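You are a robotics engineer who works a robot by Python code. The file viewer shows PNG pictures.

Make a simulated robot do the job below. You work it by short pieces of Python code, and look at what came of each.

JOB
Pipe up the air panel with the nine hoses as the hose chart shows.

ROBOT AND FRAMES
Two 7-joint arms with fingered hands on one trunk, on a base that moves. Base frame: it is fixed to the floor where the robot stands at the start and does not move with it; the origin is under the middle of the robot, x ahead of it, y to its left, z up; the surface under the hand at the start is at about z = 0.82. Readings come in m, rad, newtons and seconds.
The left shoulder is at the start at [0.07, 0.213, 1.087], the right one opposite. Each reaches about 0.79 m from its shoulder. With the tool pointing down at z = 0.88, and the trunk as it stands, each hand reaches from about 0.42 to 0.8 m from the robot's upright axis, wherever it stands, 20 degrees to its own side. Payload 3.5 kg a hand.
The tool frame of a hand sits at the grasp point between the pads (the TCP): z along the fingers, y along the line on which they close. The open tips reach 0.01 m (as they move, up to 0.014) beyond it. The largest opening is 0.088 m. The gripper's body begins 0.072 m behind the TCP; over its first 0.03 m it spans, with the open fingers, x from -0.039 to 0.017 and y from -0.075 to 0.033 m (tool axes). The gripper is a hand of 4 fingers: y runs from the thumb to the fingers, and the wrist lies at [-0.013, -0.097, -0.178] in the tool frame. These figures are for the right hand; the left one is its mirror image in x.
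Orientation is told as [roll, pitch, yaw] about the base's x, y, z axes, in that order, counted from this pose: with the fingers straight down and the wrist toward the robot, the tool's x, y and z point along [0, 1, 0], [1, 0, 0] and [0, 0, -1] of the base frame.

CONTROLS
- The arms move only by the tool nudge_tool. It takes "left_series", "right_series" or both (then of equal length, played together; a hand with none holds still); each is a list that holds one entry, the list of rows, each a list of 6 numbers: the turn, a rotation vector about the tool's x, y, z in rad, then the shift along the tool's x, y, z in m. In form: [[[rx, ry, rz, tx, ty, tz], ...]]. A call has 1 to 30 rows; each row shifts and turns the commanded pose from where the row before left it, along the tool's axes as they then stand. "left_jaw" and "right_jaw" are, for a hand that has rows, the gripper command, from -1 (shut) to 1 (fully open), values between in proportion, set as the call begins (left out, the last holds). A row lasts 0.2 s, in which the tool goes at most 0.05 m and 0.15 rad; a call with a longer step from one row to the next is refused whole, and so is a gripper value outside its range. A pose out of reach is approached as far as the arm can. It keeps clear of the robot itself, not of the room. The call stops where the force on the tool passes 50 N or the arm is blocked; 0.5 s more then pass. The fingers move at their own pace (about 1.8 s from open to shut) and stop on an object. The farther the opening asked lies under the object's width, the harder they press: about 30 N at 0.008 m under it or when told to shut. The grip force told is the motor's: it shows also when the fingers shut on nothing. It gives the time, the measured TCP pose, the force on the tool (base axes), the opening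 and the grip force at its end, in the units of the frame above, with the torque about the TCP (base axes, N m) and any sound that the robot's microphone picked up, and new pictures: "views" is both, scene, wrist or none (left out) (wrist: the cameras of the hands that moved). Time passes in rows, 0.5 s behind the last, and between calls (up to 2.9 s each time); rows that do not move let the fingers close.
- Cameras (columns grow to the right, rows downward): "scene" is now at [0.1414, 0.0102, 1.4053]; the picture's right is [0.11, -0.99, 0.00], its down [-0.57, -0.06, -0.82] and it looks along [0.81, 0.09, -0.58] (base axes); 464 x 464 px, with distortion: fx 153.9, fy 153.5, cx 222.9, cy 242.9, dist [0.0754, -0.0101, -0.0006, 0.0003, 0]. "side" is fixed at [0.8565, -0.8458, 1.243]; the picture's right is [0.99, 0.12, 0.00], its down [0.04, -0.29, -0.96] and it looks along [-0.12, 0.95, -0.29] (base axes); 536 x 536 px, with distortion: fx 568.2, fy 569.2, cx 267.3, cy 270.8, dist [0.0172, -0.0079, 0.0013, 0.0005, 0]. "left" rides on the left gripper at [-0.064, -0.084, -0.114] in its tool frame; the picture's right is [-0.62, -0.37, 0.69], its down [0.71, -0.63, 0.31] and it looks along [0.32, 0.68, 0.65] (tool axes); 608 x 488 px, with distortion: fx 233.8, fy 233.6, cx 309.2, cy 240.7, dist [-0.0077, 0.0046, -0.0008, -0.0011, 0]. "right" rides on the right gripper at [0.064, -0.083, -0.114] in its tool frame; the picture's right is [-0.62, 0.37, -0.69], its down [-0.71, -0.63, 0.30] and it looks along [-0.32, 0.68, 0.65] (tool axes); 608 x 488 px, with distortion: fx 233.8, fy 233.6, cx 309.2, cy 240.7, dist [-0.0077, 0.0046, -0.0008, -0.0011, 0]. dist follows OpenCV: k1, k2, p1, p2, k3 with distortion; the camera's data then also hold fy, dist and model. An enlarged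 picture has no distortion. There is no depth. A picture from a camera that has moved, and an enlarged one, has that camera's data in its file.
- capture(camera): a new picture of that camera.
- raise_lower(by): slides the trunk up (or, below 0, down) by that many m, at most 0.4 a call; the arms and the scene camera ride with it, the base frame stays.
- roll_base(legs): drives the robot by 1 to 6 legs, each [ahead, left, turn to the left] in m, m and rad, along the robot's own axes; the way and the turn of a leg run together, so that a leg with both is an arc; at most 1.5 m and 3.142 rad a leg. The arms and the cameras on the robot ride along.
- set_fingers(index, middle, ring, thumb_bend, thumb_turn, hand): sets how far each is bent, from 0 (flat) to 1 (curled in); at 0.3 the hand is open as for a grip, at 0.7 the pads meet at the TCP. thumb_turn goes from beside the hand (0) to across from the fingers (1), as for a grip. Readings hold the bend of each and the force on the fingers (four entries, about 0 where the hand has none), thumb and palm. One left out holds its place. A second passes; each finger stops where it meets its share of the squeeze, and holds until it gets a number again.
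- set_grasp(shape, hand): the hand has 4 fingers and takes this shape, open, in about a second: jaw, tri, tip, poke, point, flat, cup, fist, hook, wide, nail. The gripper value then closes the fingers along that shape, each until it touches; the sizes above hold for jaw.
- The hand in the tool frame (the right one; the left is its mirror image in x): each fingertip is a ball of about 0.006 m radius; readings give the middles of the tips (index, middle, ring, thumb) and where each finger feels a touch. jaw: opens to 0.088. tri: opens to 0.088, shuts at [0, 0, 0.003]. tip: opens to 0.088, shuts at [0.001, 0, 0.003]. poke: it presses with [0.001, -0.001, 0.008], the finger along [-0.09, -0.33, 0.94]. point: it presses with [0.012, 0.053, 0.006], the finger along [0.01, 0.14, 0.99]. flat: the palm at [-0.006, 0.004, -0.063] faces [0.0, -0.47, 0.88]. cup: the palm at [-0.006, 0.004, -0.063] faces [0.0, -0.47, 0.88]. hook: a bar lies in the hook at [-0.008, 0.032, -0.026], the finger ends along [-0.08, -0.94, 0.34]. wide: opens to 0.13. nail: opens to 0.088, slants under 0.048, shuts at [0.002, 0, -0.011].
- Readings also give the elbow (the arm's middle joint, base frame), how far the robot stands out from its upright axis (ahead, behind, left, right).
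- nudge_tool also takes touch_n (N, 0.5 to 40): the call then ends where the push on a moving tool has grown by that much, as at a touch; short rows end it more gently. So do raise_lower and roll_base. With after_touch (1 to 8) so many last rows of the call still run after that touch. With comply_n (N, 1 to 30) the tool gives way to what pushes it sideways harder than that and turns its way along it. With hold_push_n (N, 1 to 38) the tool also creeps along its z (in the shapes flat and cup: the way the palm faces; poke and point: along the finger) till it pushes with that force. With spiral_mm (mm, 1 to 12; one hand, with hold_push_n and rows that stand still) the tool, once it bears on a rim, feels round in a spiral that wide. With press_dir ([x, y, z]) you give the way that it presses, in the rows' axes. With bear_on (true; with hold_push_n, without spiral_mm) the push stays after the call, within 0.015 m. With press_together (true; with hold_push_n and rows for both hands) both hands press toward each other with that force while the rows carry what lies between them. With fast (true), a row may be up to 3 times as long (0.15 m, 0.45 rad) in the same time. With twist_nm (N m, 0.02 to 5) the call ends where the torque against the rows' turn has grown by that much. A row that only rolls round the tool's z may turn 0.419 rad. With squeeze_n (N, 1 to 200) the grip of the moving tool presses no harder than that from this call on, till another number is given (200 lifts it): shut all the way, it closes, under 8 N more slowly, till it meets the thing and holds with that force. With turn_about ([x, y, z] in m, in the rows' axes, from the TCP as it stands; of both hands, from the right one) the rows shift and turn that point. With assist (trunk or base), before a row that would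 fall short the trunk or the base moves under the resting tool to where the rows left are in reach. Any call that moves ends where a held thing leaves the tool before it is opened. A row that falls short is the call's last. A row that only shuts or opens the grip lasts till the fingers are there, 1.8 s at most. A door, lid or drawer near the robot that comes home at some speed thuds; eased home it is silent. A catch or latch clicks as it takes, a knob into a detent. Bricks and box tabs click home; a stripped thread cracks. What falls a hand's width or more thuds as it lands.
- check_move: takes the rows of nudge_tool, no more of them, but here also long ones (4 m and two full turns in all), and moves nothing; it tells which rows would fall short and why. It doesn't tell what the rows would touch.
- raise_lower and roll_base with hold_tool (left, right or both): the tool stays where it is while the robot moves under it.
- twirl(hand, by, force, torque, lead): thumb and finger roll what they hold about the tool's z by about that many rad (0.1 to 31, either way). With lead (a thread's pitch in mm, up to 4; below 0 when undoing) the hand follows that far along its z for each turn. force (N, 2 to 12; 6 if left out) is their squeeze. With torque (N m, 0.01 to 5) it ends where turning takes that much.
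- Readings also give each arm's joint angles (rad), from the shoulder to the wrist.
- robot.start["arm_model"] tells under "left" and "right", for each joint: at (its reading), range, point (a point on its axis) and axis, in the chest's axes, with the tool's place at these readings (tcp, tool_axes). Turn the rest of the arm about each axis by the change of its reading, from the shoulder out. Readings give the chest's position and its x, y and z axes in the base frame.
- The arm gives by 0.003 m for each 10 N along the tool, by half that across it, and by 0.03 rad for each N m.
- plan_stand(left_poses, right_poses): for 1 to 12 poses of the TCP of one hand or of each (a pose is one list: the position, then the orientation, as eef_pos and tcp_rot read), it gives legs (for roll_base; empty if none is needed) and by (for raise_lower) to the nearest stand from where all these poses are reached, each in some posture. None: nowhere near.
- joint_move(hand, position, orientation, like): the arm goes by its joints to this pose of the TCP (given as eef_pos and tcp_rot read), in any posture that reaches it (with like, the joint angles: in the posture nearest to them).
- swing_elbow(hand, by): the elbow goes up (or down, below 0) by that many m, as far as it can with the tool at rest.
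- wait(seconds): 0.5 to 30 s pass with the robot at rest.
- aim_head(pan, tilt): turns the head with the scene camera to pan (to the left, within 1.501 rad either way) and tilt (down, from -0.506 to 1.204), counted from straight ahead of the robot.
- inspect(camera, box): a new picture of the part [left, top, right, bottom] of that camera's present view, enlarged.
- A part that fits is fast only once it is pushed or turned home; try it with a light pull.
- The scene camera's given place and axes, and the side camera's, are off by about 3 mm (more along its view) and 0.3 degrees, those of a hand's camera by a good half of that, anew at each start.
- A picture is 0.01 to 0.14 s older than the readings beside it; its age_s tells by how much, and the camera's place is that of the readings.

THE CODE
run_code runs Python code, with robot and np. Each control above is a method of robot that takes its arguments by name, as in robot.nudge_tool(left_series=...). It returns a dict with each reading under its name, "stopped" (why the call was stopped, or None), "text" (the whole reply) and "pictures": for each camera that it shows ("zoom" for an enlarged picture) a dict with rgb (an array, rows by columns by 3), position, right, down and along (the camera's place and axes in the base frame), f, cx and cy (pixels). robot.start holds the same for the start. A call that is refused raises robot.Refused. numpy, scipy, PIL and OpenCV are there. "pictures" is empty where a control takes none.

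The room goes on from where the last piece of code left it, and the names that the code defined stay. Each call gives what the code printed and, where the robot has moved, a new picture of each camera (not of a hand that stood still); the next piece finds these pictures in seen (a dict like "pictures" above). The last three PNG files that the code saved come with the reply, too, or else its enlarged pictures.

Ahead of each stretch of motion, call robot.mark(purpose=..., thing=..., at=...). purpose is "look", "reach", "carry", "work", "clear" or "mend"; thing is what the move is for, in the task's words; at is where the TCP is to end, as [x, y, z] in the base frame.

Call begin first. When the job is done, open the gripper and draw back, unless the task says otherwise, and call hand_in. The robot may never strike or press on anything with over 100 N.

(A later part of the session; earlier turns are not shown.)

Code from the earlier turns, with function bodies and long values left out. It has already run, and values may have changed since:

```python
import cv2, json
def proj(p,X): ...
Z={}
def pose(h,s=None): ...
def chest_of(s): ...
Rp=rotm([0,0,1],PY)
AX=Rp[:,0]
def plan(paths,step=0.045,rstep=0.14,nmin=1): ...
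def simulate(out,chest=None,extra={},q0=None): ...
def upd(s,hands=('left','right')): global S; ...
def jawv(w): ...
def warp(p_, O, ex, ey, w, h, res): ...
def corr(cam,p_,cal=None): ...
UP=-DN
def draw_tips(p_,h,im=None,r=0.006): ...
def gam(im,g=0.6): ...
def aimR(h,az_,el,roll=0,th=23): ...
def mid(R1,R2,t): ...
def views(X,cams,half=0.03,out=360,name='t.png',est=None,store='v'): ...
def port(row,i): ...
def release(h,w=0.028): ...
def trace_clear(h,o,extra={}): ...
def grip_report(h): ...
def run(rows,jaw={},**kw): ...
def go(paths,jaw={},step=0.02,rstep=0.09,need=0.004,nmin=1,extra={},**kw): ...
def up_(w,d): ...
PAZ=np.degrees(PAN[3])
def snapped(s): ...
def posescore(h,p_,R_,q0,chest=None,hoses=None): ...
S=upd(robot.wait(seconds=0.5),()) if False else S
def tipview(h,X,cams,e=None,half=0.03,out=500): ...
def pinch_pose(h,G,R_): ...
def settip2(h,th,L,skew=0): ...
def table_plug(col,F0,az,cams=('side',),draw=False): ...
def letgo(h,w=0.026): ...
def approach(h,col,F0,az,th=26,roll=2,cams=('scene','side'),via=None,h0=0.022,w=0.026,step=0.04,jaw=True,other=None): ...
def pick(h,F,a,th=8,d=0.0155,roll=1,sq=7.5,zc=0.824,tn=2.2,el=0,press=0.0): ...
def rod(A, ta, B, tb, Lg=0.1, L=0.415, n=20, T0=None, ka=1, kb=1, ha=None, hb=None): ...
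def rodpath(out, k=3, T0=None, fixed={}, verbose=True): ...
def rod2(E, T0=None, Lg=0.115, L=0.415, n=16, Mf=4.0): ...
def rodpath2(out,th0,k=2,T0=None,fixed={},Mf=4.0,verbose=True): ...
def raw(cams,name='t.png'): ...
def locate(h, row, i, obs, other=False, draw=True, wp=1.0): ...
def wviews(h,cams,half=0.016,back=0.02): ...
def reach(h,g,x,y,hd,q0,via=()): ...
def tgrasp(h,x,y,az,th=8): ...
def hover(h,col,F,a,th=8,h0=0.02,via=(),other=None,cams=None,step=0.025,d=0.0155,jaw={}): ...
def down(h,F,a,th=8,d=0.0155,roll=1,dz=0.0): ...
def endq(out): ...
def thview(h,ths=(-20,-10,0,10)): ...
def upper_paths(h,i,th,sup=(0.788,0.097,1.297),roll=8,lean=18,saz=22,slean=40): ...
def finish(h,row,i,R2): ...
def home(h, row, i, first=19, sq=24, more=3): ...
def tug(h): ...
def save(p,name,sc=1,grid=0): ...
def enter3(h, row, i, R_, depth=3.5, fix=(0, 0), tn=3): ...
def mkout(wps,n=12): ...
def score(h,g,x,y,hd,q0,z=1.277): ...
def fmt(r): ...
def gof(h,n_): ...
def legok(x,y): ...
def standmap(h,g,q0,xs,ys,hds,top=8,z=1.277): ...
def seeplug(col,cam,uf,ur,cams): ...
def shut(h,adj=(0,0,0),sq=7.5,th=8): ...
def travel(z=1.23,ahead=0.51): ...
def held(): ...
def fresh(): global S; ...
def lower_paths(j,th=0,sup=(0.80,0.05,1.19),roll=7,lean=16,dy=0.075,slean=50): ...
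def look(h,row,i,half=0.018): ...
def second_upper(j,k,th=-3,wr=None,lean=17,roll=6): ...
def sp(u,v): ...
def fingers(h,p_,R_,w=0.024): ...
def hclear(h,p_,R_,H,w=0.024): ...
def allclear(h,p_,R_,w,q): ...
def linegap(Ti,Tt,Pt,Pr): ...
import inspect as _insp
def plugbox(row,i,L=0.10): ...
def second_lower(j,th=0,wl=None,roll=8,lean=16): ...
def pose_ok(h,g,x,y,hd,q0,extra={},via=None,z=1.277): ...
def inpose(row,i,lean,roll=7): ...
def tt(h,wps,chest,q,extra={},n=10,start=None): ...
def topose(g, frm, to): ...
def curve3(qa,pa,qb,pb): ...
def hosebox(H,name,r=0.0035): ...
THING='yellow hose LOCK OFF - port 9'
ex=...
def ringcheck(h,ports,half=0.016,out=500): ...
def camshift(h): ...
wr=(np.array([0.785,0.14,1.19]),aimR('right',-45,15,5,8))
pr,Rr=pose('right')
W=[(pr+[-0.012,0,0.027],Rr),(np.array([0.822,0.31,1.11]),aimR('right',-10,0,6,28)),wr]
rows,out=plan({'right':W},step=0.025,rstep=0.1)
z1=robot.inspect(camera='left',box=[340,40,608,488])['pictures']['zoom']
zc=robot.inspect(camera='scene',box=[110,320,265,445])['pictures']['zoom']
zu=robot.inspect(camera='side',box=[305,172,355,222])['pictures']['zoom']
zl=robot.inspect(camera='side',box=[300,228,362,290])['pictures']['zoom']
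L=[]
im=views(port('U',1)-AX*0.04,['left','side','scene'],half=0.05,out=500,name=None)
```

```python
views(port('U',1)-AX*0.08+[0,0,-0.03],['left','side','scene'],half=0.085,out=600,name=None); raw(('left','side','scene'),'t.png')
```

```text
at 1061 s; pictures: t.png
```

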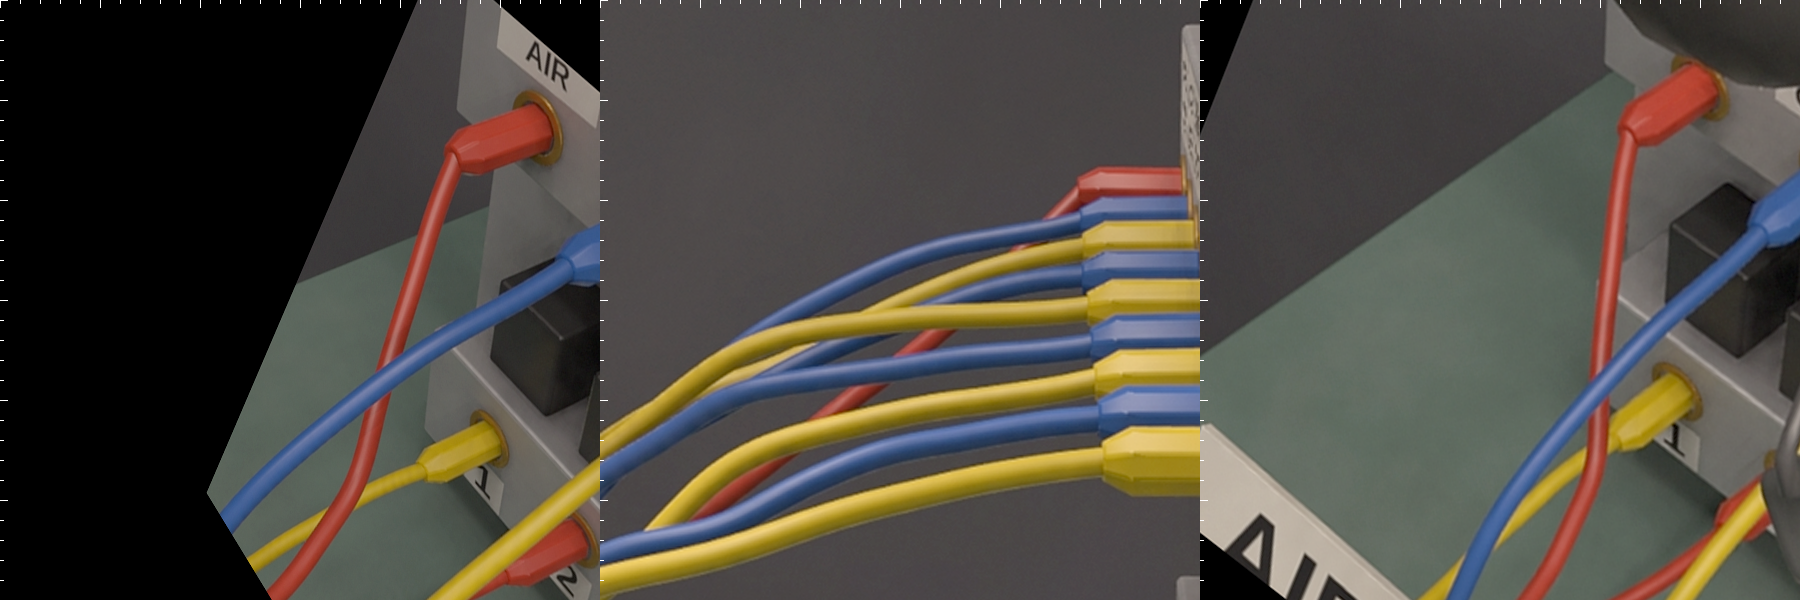

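```python
redside=[(480,190),(455,210),(420,243),(340,333),(300,358),(250,397),(180,453),(110,508)]
HR=curve3(Z['v_left'],[(453,165),(438,205),(422,255),(405,310),(390,360),(372,430),(355,485)],Z['v_side'],redside)
print(); HRs=curve3(Z['v_scene'],[(428,140),(418,190),(411,260),(404,330),(400,420),(392,480)],Z['v_side'],redside)
print(); HB=curve3(Z['v_left'],[(560,270),(500,303),(440,340),(380,382),(320,425),(260,482)],Z['v_side'],[(480,220),(420,230),(350,245),(290,266),(220,300),(150,333),(100,380)])
print(port('U',1)-AX*0.0298)
```

```text
[0.83  0.659 1.031] 0.1
[0.822 0.653 1.025] 0.2
[0.813 0.646 1.016] 1.0
[0.803 0.638 1.006] 0.4
[0.794 0.631 0.996] 0.5
[0.78  0.617 0.989] 1.2
[0.77  0.608 0.982] 1.0

[0.739 0.571 1.162] 569.6
[0.732 0.567 1.155] 563.4
[0.724 0.56  1.144] 556.3
[0.715 0.552 1.134] 552.2
[0.704 0.542 1.122] 551.6
[0.696 0.535 1.114] 546.3

[0.83  0.61  1.031] 1.1
[0.813 0.61  1.028] 0.5
[0.794 0.61  1.023] 0.7
[0.777 0.61  1.017] 0.5
[0.761 0.612 1.008] 1.1
[0.742 0.609 0.999] 0.9
[0.8315 0.6611 1.0313]
at 1061 s; pictures: none, as the robot has not moved
```

```python
THING='red hose MAIN AIR - port 2'
rear=port('U',1)-AX*0.0298; Pc=np.array([0.8115,0.6448,1.0145]); s_=np.linalg.norm(Pc-rear); print(s_)
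exr={'u1':plugbox('U',1,0.03),'u2':plugbox('U',2,0.03),**hosebox(HB,'b')}
Rc=aimR('left',16,0,18,28); gc=(Pc+Rc[:,2]*0.006,Rc)
Re=aimR('left',PAZ+2,0,16,18); Pe=rear-AX*s_*0.995+Rp[:,1]*0.003+UP*0.003; ge=(Pe+Re[:,2]*0.005,Re); print(gc[0],ge[0])
pl,Rl=pose('left')
Wa=[(np.array([0.782,0.60,1.16]),aimR('left',32,0,13,28)),(gc[0]-Rc[:,2]*0.055,Rc),(gc[0]-Rc[:,2]*0.022,Rc)]
q=tt('left',Wa+[gc,ge],chest_of(S),np.array(S['left_joint angles']),exr)
rows,out=plan({'left':Wa},step=0.025,rstep=0.1); simulate(out); trace_clear('left',out['left'],exr)
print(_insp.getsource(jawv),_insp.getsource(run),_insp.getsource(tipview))
```

```text
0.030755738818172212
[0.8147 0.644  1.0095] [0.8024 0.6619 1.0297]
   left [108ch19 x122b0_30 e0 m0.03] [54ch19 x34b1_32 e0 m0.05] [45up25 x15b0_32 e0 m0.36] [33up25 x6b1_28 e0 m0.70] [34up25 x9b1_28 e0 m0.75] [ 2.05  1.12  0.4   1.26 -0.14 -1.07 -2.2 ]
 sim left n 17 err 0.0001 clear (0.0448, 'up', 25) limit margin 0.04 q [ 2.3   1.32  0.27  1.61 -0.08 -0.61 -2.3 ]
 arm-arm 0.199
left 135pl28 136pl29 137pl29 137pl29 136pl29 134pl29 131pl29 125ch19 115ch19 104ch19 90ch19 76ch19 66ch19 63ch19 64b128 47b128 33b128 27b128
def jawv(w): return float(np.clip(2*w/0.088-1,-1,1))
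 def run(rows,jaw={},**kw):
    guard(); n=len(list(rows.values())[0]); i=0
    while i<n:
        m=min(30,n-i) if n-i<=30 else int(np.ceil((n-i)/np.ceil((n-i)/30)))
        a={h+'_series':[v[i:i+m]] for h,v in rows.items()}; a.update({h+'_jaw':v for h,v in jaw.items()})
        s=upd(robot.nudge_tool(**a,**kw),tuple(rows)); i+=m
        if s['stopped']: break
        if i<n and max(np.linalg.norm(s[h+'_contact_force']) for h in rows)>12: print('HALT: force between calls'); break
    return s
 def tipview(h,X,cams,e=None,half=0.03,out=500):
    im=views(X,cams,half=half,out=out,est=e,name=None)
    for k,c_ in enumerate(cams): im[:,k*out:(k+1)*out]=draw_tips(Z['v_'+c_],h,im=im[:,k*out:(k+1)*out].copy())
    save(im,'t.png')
at 1061 s; pictures: none, as the robot has not moved
```

```python
t_=robot.check_move(left_series=[[list(map(float,r_)) for r_ in rows['left']]])['text']; print(t_[:300]); assert 'every row is in reach' in t_
robot.mark(purpose='mend',thing=THING,at=gc[0].tolist())
go({'left':Wa},{'left':jawv(0.021)},step=0.025,rstep=0.1,extra=exr); print(camshift('left').round(1))
im=views(Pc,['left','side','right'],half=0.045,out=600,name=None)
for k,c_ in enumerate(['left','side','right']):
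    t=draw_tips(Z['v_'+c_],'left',im=im[:,k*600:(k+1)*600].copy()); U=proj(Z['v_'+c_],np.vstack([HR[:6],Pc]))
    for u in U[:-1]: cv2.circle(t,tuple(int(v) for v in u),2,(255,255,255),-1)
    cv2.circle(t,tuple(int(v) for v in U[-1]),5,(0,255,0),1); im[:,k*600:(k+1)*600]=t
save(im,'t.png')
```

```text
every row is in reach
left fingertips at the last pose, as now bent (base frame): [[0.81, 0.629, 1.031], [0.787, 0.659, 1.063], [0.794, 0.668, 1.074], [0.8, 0.667, 1.018]]
t 1065.8 stopped None base [0.2881, 0.2712, -0.007] chest z 1.2746
  left [0.8044, 0.6472, 1.0278] [ 28.  -17.9 -73.9] F [0.4, 0.3, 0.6] w 0.0207 g 0.0 ff [0.0, 0.1, 0.1, 0.1, 0.1, 0.0] q [2.239, 1.386, 0.426, 1.621, 0.07, -0.609, -2.375] clr (0.1123, 'chart', 16)
  > left joints allow a turn about the tool's z of: [2.094, -1.92]
  > stops so far: 1, the hardest at 52 N
  off plan mm [ 1.3  0.3 -0.1] deg 0.1
[-1.  -0.   0.2]
at 1066 s; pictures: scene, left, side, t.png
```

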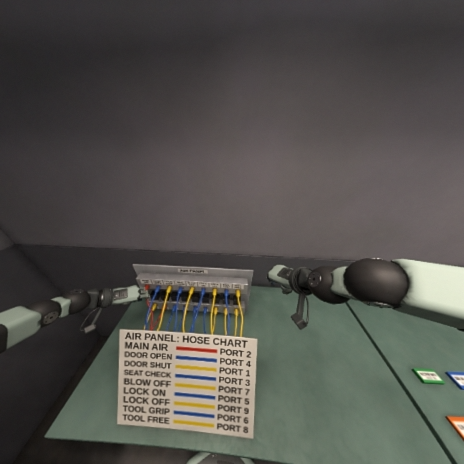

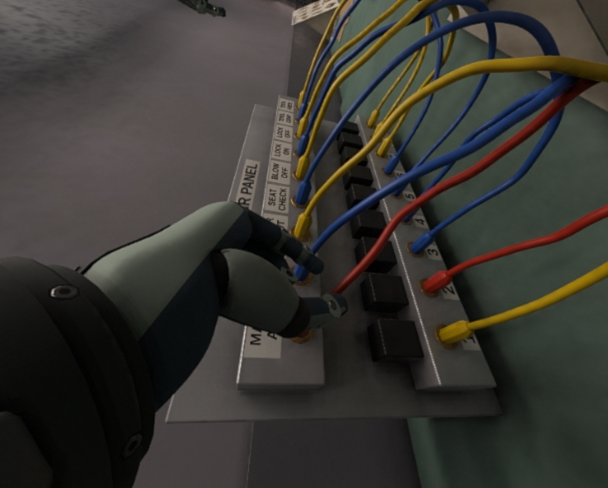

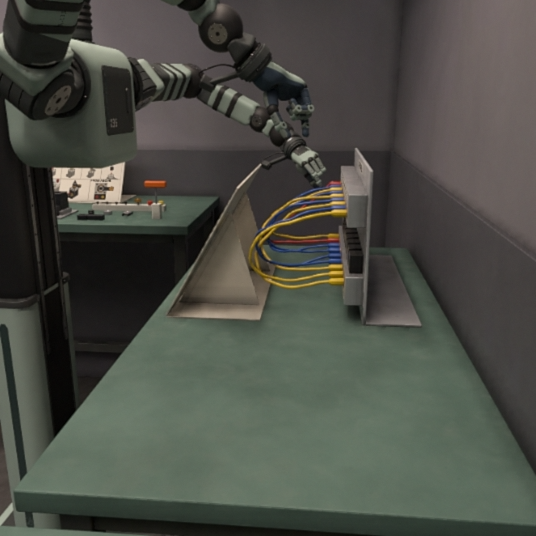

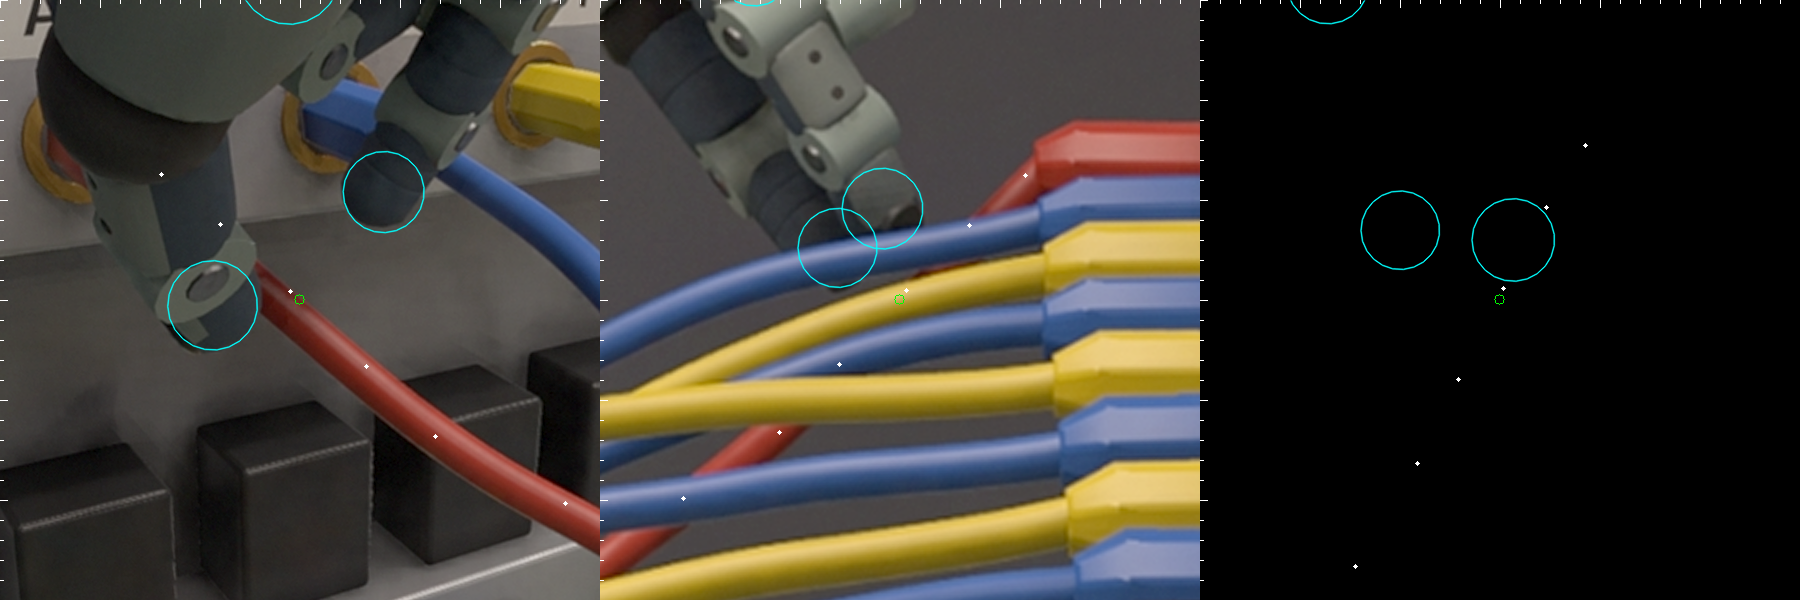

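```python
go({'left':[(gc[0]+Rc[:,2]*0.002,Rc)]},step=0.006,rstep=0.05,extra=exr,need=0.002,touch_n=4)
assert not S['stopped'] or np.linalg.norm(pose('left')[0]-gc[0])<0.004
run({'left':[[0.0]*6]*2},{'left':jawv(0.001)},squeeze_n=3); grip_report('left')
tipview('left',Pc,['left','side'],half=0.04,out=600)
```

```text
t 1067.4 stopped None base [0.2881, 0.2712, -0.007] chest z 1.2745
  left [0.8158, 0.6445, 1.0074] [ 28.  -17.9 -74. ] F [-0.4, -0.3, -0.2] w 0.0207 g 0.0 ff [0.0, 0.0, 0.0, 0.0, 0.1, 0.0] q [2.07, 1.306, 0.466, 1.56, -0.091, -0.602, -2.311] clr (0.1031, 'chart', 16)
  > left joints allow a turn about the tool's z of: [2.094, -1.92]
  > stops so far: 1, the hardest at 52 N
  off plan mm [ 0.1  0.8 -0.4] deg 0.1
t 1069.1 stopped None base [0.2881, 0.2712, -0.007] chest z 1.2746
  left [0.8157, 0.6448, 1.0075] [ 28.  -17.9 -73.9] F [0.5, 0.1, 0.2] w 0.0 g 3.2 ff [0.0, 0.1, 0.0, 0.0, 0.0, 0.1] q [2.072, 1.307, 0.466, 1.56, -0.091, -0.602, -2.311] clr (0.1037, 'chart', 16)
  > left_mean force: [0.28, -0.03, 0.09]
  > right_mean force: [-0.01, 0.01, 0.28]
  > left joints allow a turn about the tool's z of: [2.094, -1.92]
  > stops so far: 1, the hardest at 52 N
 tips [[-1.1, 6.9, 5.5], [7.3, -2.9, -41.1], [0.4, -6.5, 4.0]] touch [None, None, None]
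at 1069 s; pictures: scene, left, side, t.png
```

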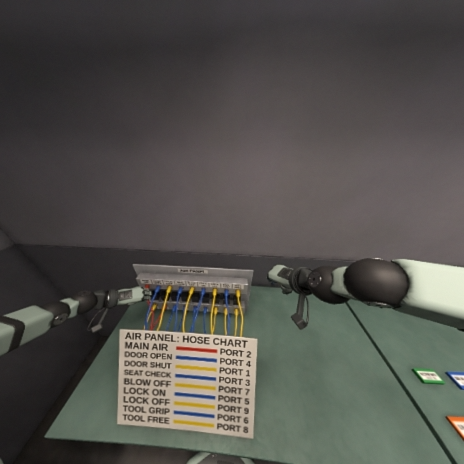

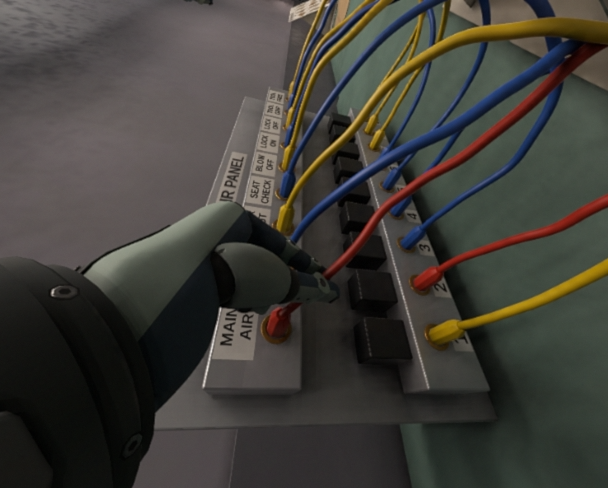

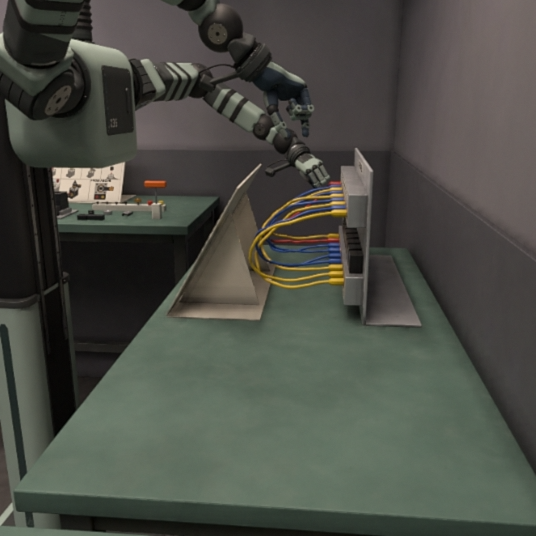

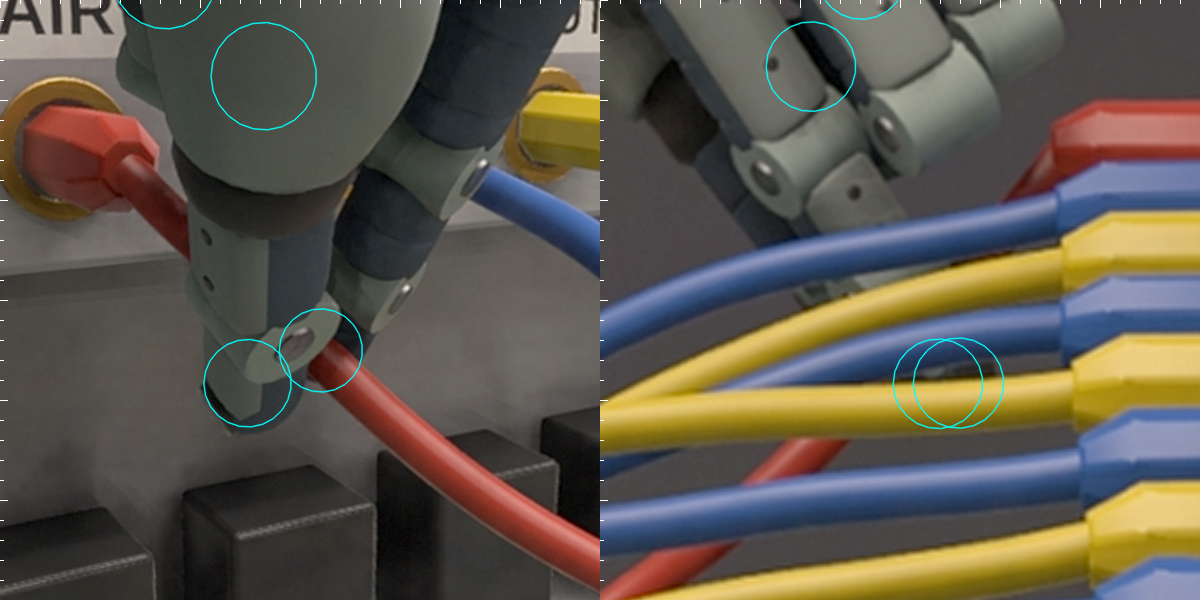

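```python
u0=(Pc-rear)/s_; u1=(Pe-rear)/np.linalg.norm(Pe-rear); um=(u0+u1)/np.linalg.norm(u0+u1); Rm=mid(Rc,Re,0.5)
W=[(rear+um*0.033+Rm[:,2]*0.004,Rm),(rear+u1*0.034+Re[:,2]*0.003,Re)]
robot.mark(purpose='mend',thing=THING,at=W[-1][0].tolist())
go({'left':W},step=0.005,rstep=0.04,extra=exr,need=0.002,touch_n=5); grip_report('left')
tipview('left',rear-AX*0.015,['left','side','scene'],half=0.04,out=550)
```

```text
t 1071.6 stopped None base [0.2881, 0.2712, -0.008] chest z 1.2722
  left [0.7986, 0.6622, 1.0321] [ 18.  -16.  -86.3] F [2.3, 0.1, -1.1] w 0.0 g 2.4 ff [0.1, 0.0, 0.0, 0.0, 0.0, 0.0] q [2.096, 1.152, 0.429, 1.3, 0.003, -1.065, -2.295] clr (0.1348, 'plate', 16)
  > left joints allow a turn about the tool's z of: [1.92, -5.76]
  > stops so far: 1, the hardest at 52 N
  off plan mm [-0.1 -0.4  0.2] deg 0.1
 tips [[-1.1, 7.8, 5.2], [6.7, -3.4, -44.7], [-0.5, -4.7, 4.1]] touch [None, None, None]
at 1072 s; pictures: scene, left, side, t.png
```

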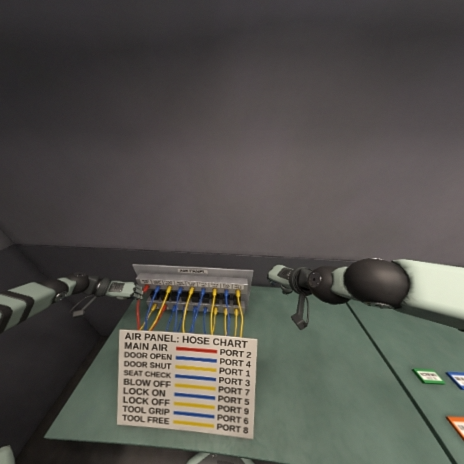

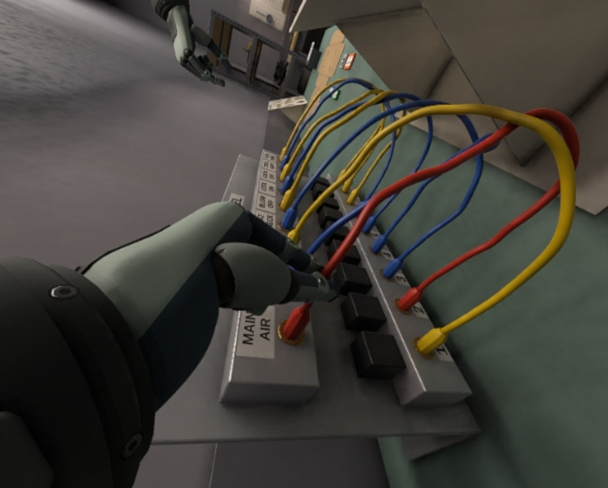

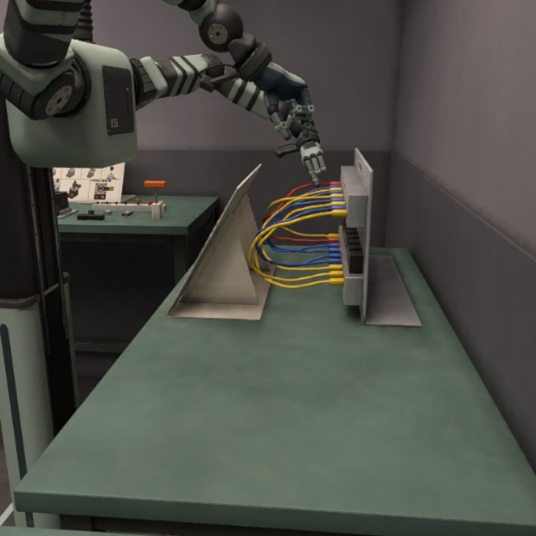

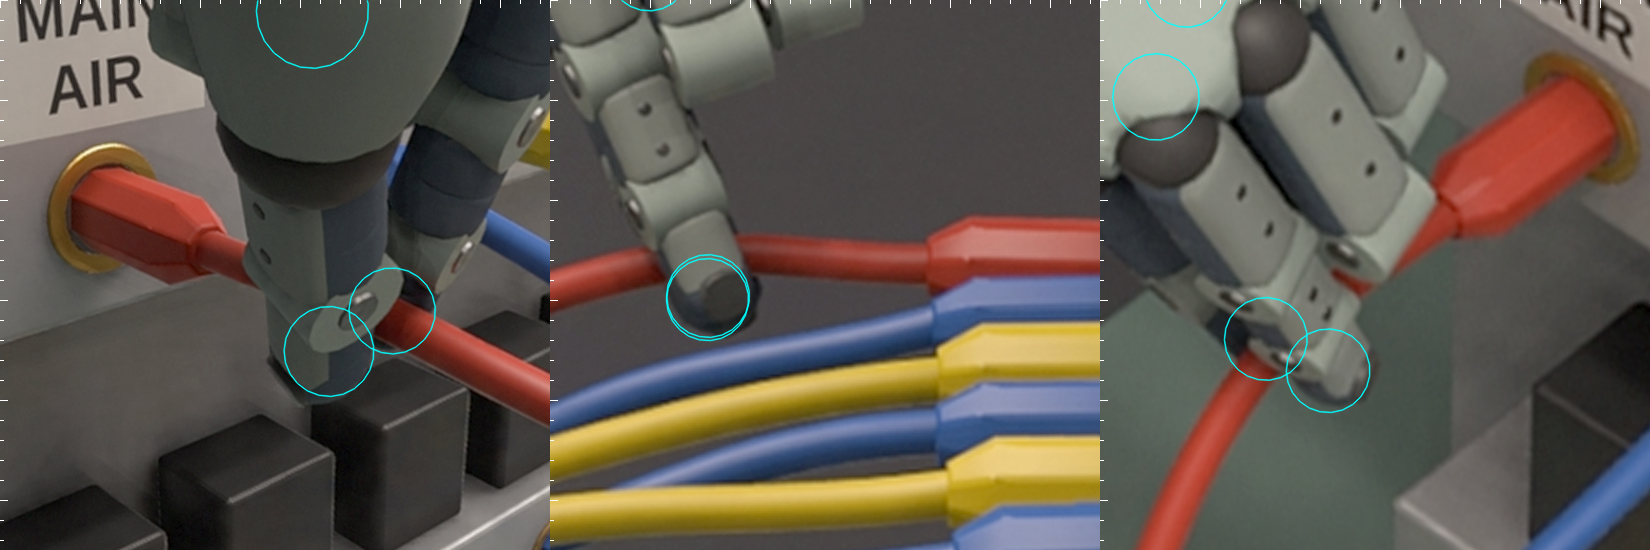

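```python
wl=(np.array([0.775,0.60,1.19]),aimR('left',45,15,5,8))
robot.mark(purpose='clear',thing=THING,at=wl[0].tolist()); release('left',0.03)
pl,Rl=pose('left'); W=[(pl-Rl[:,2]*0.04,Rl),wl]
rows,out=plan({'left':W},step=0.025,rstep=0.1); simulate(out)
go({'left':W},{'left':jawv(0.05)},step=0.025,rstep=0.1,extra=exr)
im=views(port('U',1)-AX*0.04,['left','side','scene'],half=0.05,out=500,name=None); save(im,'t.png')
```

```text
t 1072.8 stopped None base [0.288, 0.2712, -0.007] chest z 1.2745
  left [0.7991, 0.6617, 1.0307] [ 18.  -15.9 -86.5] F [0.5, 0.5, -0.1] w 0.0304 g 0.0 ff [0.1, 0.0, 0.1, 0.1, 0.1, 0.0] q [2.098, 1.154, 0.429, 1.3, 0.003, -1.065, -2.295] clr (0.1359, 'plate', 16)
  > left_mean force: [1.18, -0.62, -0.63]
  > right_mean force: [0.2, -0.13, 0.13]
  > left joints allow a turn about the tool's z of: [1.92, -5.76]
  > stops so far: 1, the hardest at 52 N
 sim left n 11 err 0.0001 clear (0.0418, 'up', 25) limit margin 0.04 q [ 2.9   1.29  0.54  2.08  0.89 -0.09 -1.7 ]
 arm-arm 0.353
t 1075.5 stopped None base [0.2881, 0.2712, -0.007] chest z 1.2751
  left [0.7745, 0.6009, 1.1918] [ 22.7  -5.  -46.1] F [0.0, 1.0, -0.3] w 0.0485 g 0.2 ff [0.1, 0.0, 0.0, 0.0, 0.0, 0.0] q [2.801, 1.344, 0.698, 2.084, 0.97, -0.086, -1.716] clr (0.2266, 'chart', 16)
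  > left joints allow a turn about the tool's z of: [2.443, -4.887]
  > stops so far: 1, the hardest at 52 N
  off plan mm [-0.5  0.9  1.8] deg 0.4
at 1075 s; pictures: scene, left, side, t.png
```

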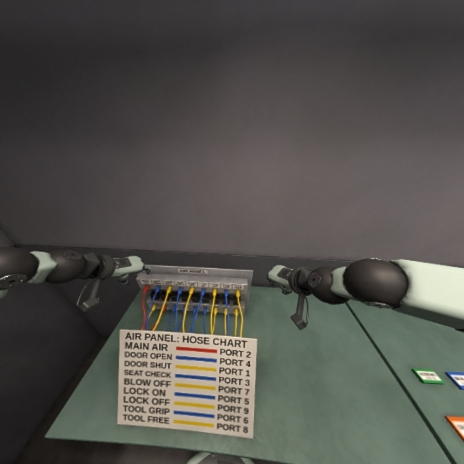

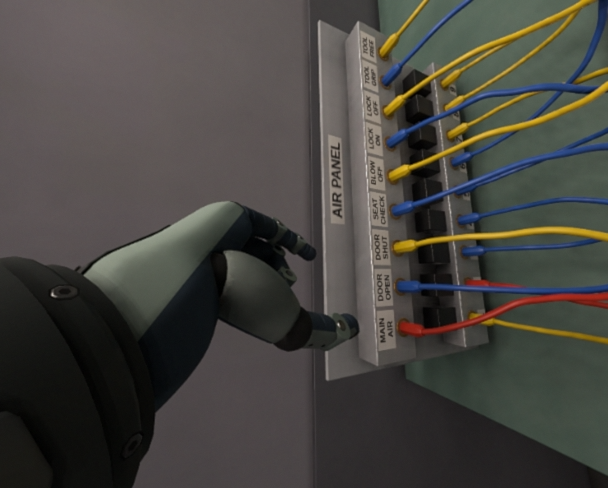

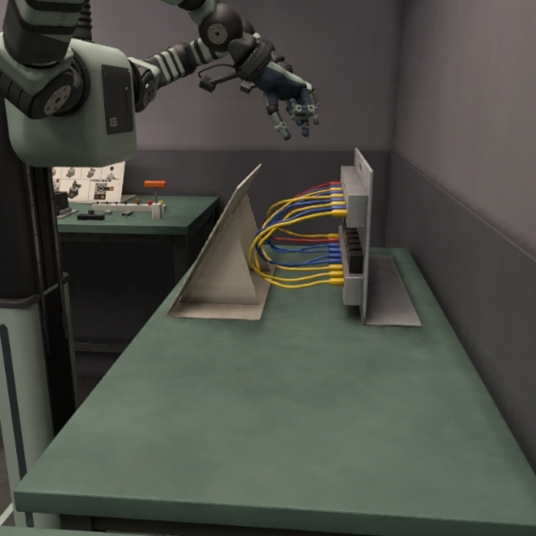

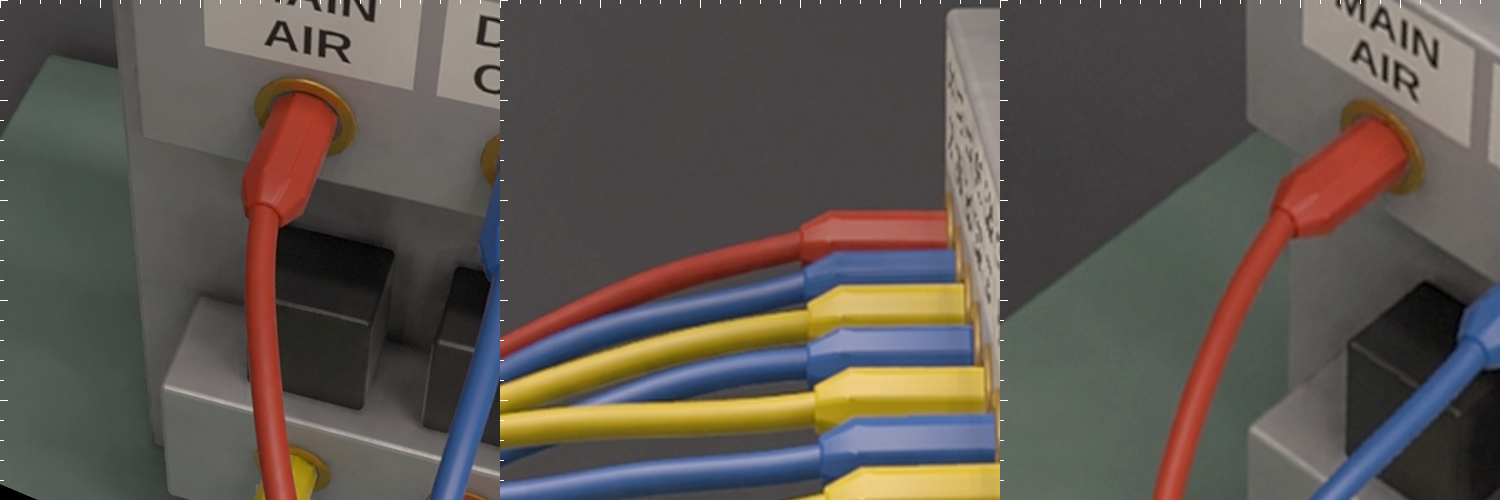

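```python
s0=robot.start['pictures']['side']['rgb']; s1=robot.capture(camera='side')['pictures']['side']['rgb']
a0=cv2.resize(s0[130:340,150:440],None,fx=3,fy=3,interpolation=cv2.INTER_CUBIC); a1=cv2.resize(s1[130:340,150:440],None,fx=3,fy=3,interpolation=cv2.INTER_CUBIC)
save(np.hstack([a0,a1]),'a.png')
zl=robot.inspect(camera='side',box=[240,170,365,300])['pictures']['zoom']
q0=corr('scene',robot.start['pictures']['scene']); q1=corr('scene',robot.capture(camera='scene')['pictures']['scene'])
def top(q): return warp(q,np.array([0.62,-0.62,0.835]),np.array([0,-1.,0]),np.array([-1.,0,0]),0.5,0.5,0.5/580)
try:
    t0,t1=top(q0),top(q1); save(np.hstack([cv2.resize(gam(zl['rgb'],0.8),(580,580)),cv2.resize(t0,(580,580)),cv2.resize(t1,(580,580))]),'t.png')
except Exception as e: print('ERR',e)
L=[np.hstack([views(port(row,i)-AX*0.014,['left'],half=0.024,out=196,name=None) for i in range(1,10)]) for row in 'UL']; save(np.vstack(L),'w.png')
```

```text
at 1075 s; pictures: a.png, t.png, w.png
```

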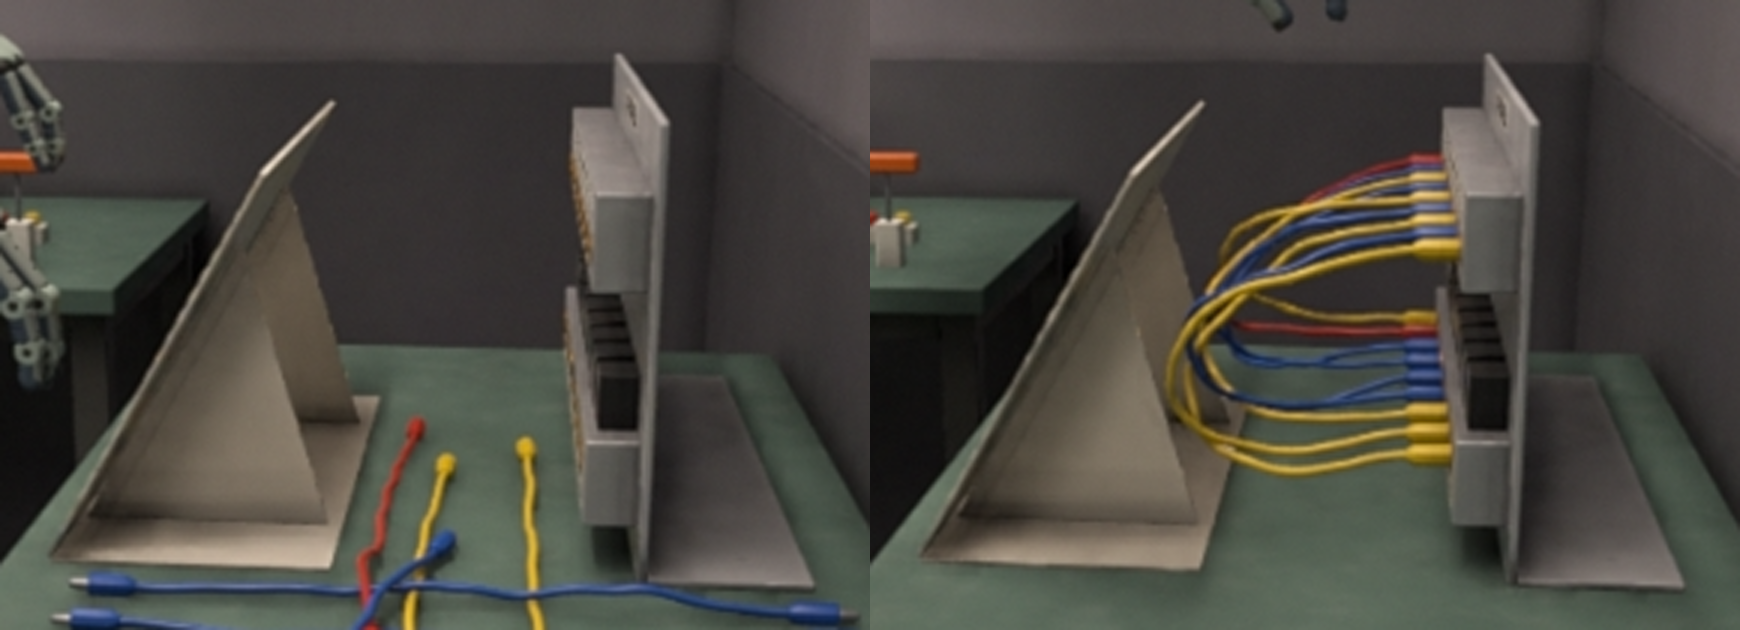

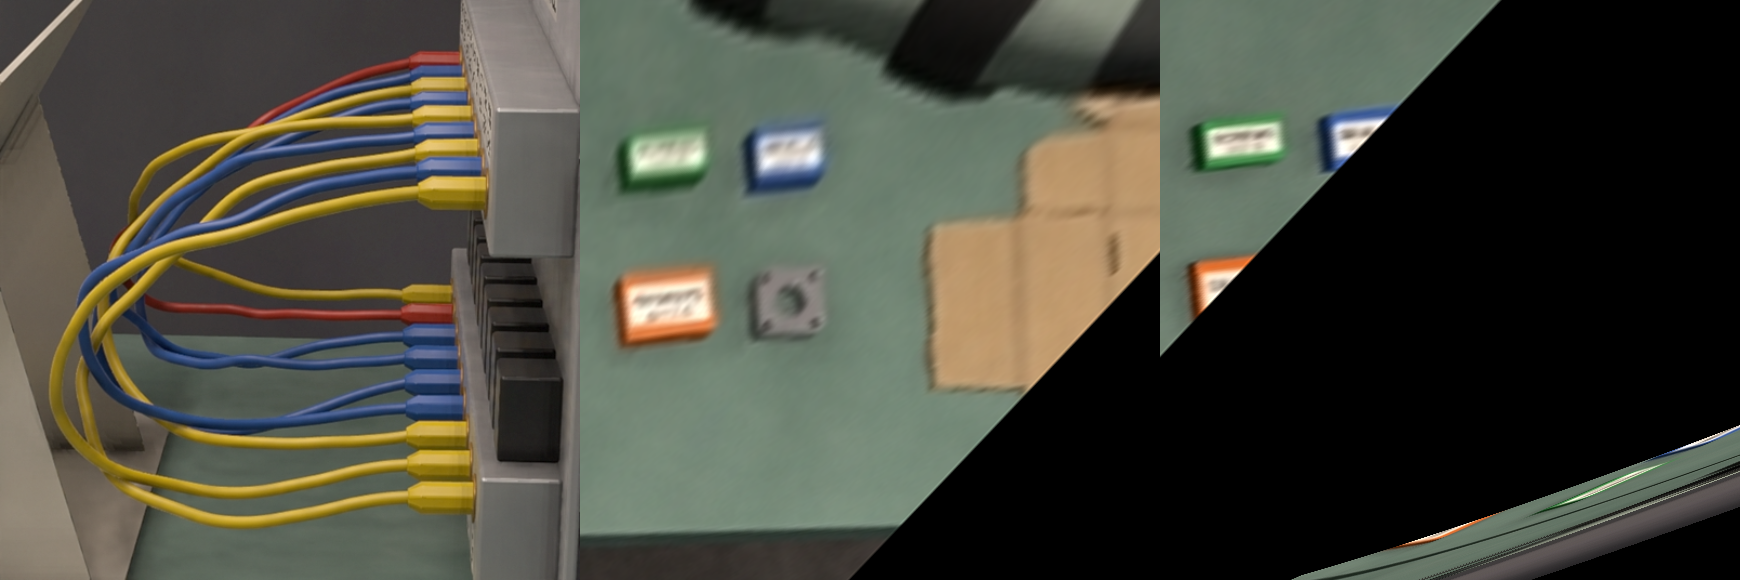

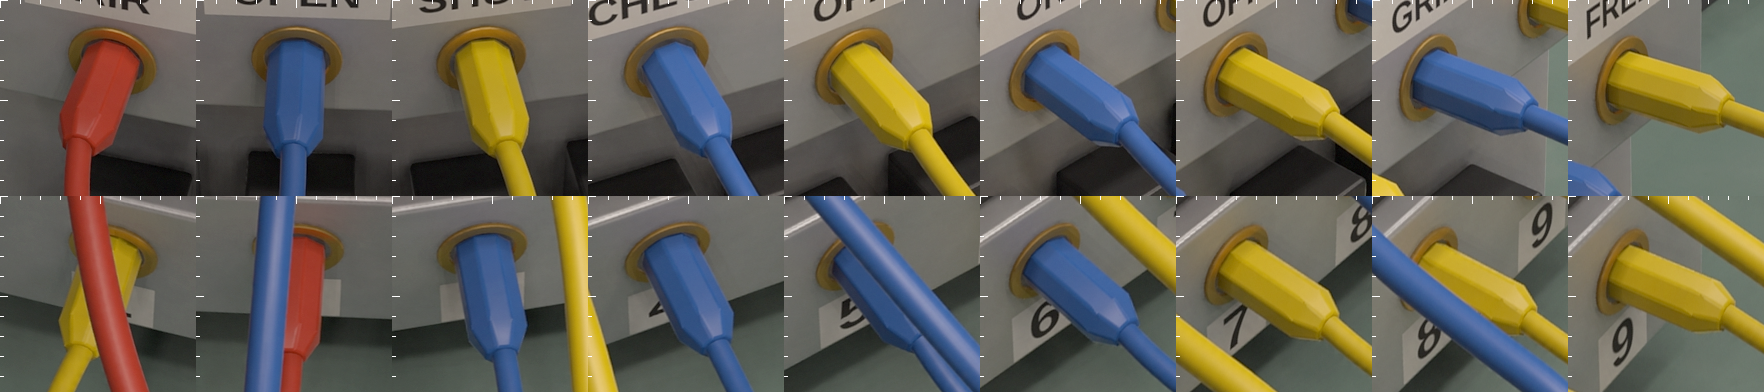

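```python
pl,Rl=pose('left'); pr,Rr=pose('right')
robot.mark(purpose='clear',thing='air panel',at=(pr+[-0.22,-0.02,0.02]).tolist())
go({'left':[(pl+[-0.015,0,0.02],Rl)],'right':[(pr+[-0.015,-0.02,0.02],Rr)]},{'left':1.0,'right':1.0},step=0.012,rstep=0.1)
upd(robot.roll_base(legs=[[-0.2,0.0,0.0]]))
zu=robot.inspect(camera='side',box=[305,172,355,222])['pictures']['zoom']; zl=robot.inspect(camera='side',box=[300,228,362,290])['pictures']['zoom']
save(np.hstack([cv2.resize(gam(zu['rgb'],0.8),(560,560)),cv2.resize(gam(zl['rgb'],0.8),(560,560))]),'t.png')
```

```text
t 1076.7 stopped None base [0.2881, 0.2712, -0.007] chest z 1.2768
  left [0.7586, 0.6004, 1.2116] [ 22.7  -5.  -46.2] F [0.8, -0.3, 0.5] w 0.0834 g 0.1 ff [0.0, 0.0, 0.0, 0.0, 0.1, 0.1] q [2.747, 1.388, 0.885, 2.105, 1.105, -0.117, -1.703] clr (0.2482, 'chart', 16)
  right [0.7674, 0.1204, 1.2101] [-23.   -4.7  46.8] F [0.1, -0.2, -0.1] w 0.0814 g 0.0 ff [0.0, 0.1, 0.0, 0.1, 0.0, 0.1] q [2.52, 0.819, 1.044, 2.253, 0.911, 0.101, -1.059] clr (0.2721, 'chart', 16)
  > left joints allow a turn about the tool's z of: [1.222, -4.887]
  > right joints allow a turn about the tool's z of: [2.269, -2.443]
  > stops so far: 1, the hardest at 52 N
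  off plan mm [-0.9 -0.5 -0.2] deg 0.1
  off plan mm [1.2 0.1 2.4] deg 0.1
t 1079.0 stopped None base [0.0911, 0.2729, 0.001] chest z 1.2777
  left [0.5577, 0.6015, 1.2121] [ 22.7  -5.2 -46.2] F [1.0, -0.4, 0.5] w 0.0834 g 0.1 ff [0.0, 0.1, 0.1, 0.0, 0.0, 0.0] q [2.747, 1.386, 0.883, 2.103, 1.101, -0.115, -1.703] clr (0.3227, 'chart', 16)
  right [0.5665, 0.1212, 1.2097] [-23.   -4.7  47. ] F [-0.6, -0.5, 0.2] w 0.0852 g 0.1 ff [0.0, 0.1, 0.0, 0.0, 0.0, 0.0] q [2.52, 0.817, 1.044, 2.25, 0.911, 0.101, -1.061] clr (0.343, 'chart', 16)
  > stops so far: 1, the hardest at 52 N
at 1079 s; pictures: scene, right, left, side, t.png
```

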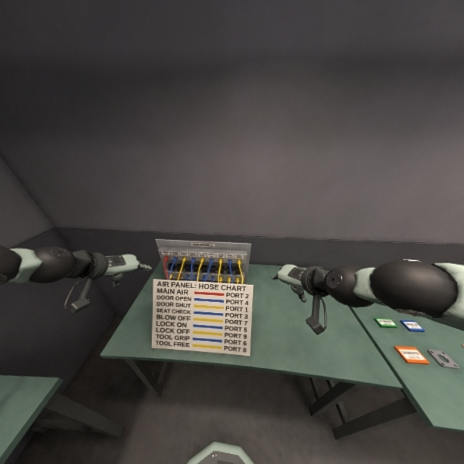

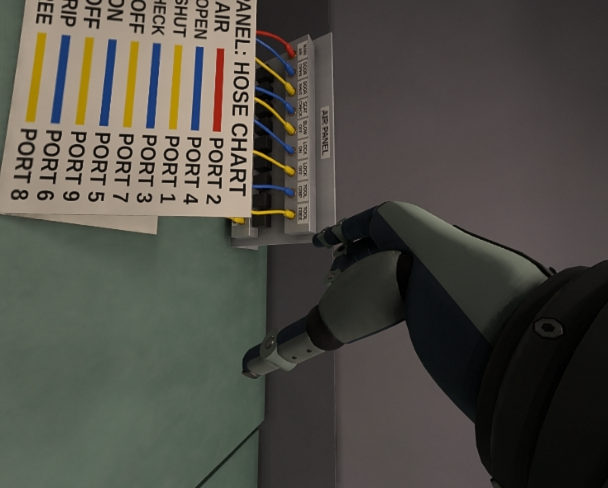

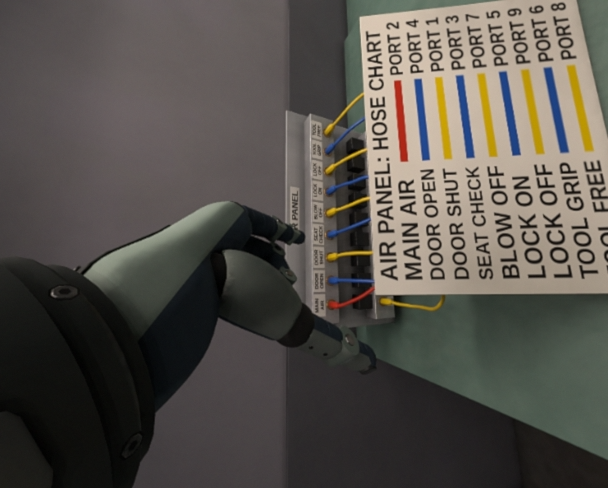

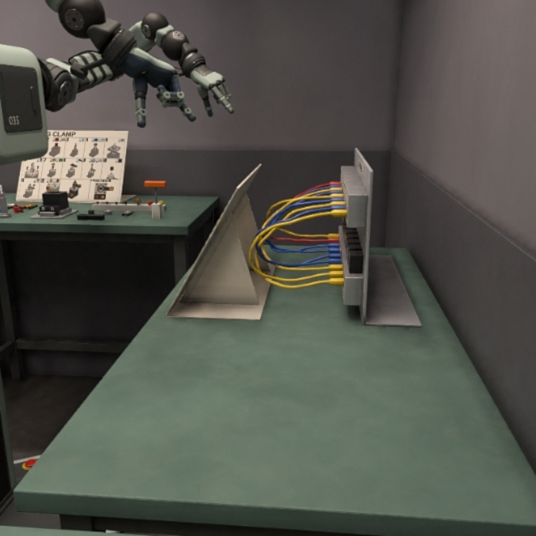

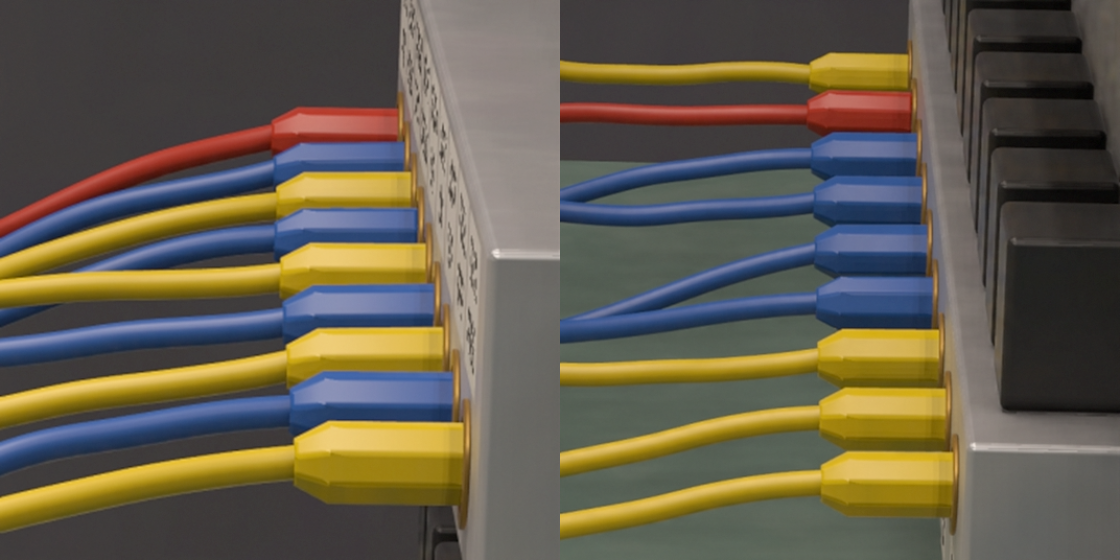

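Request:
hand_in()

```text
Handed in.
```

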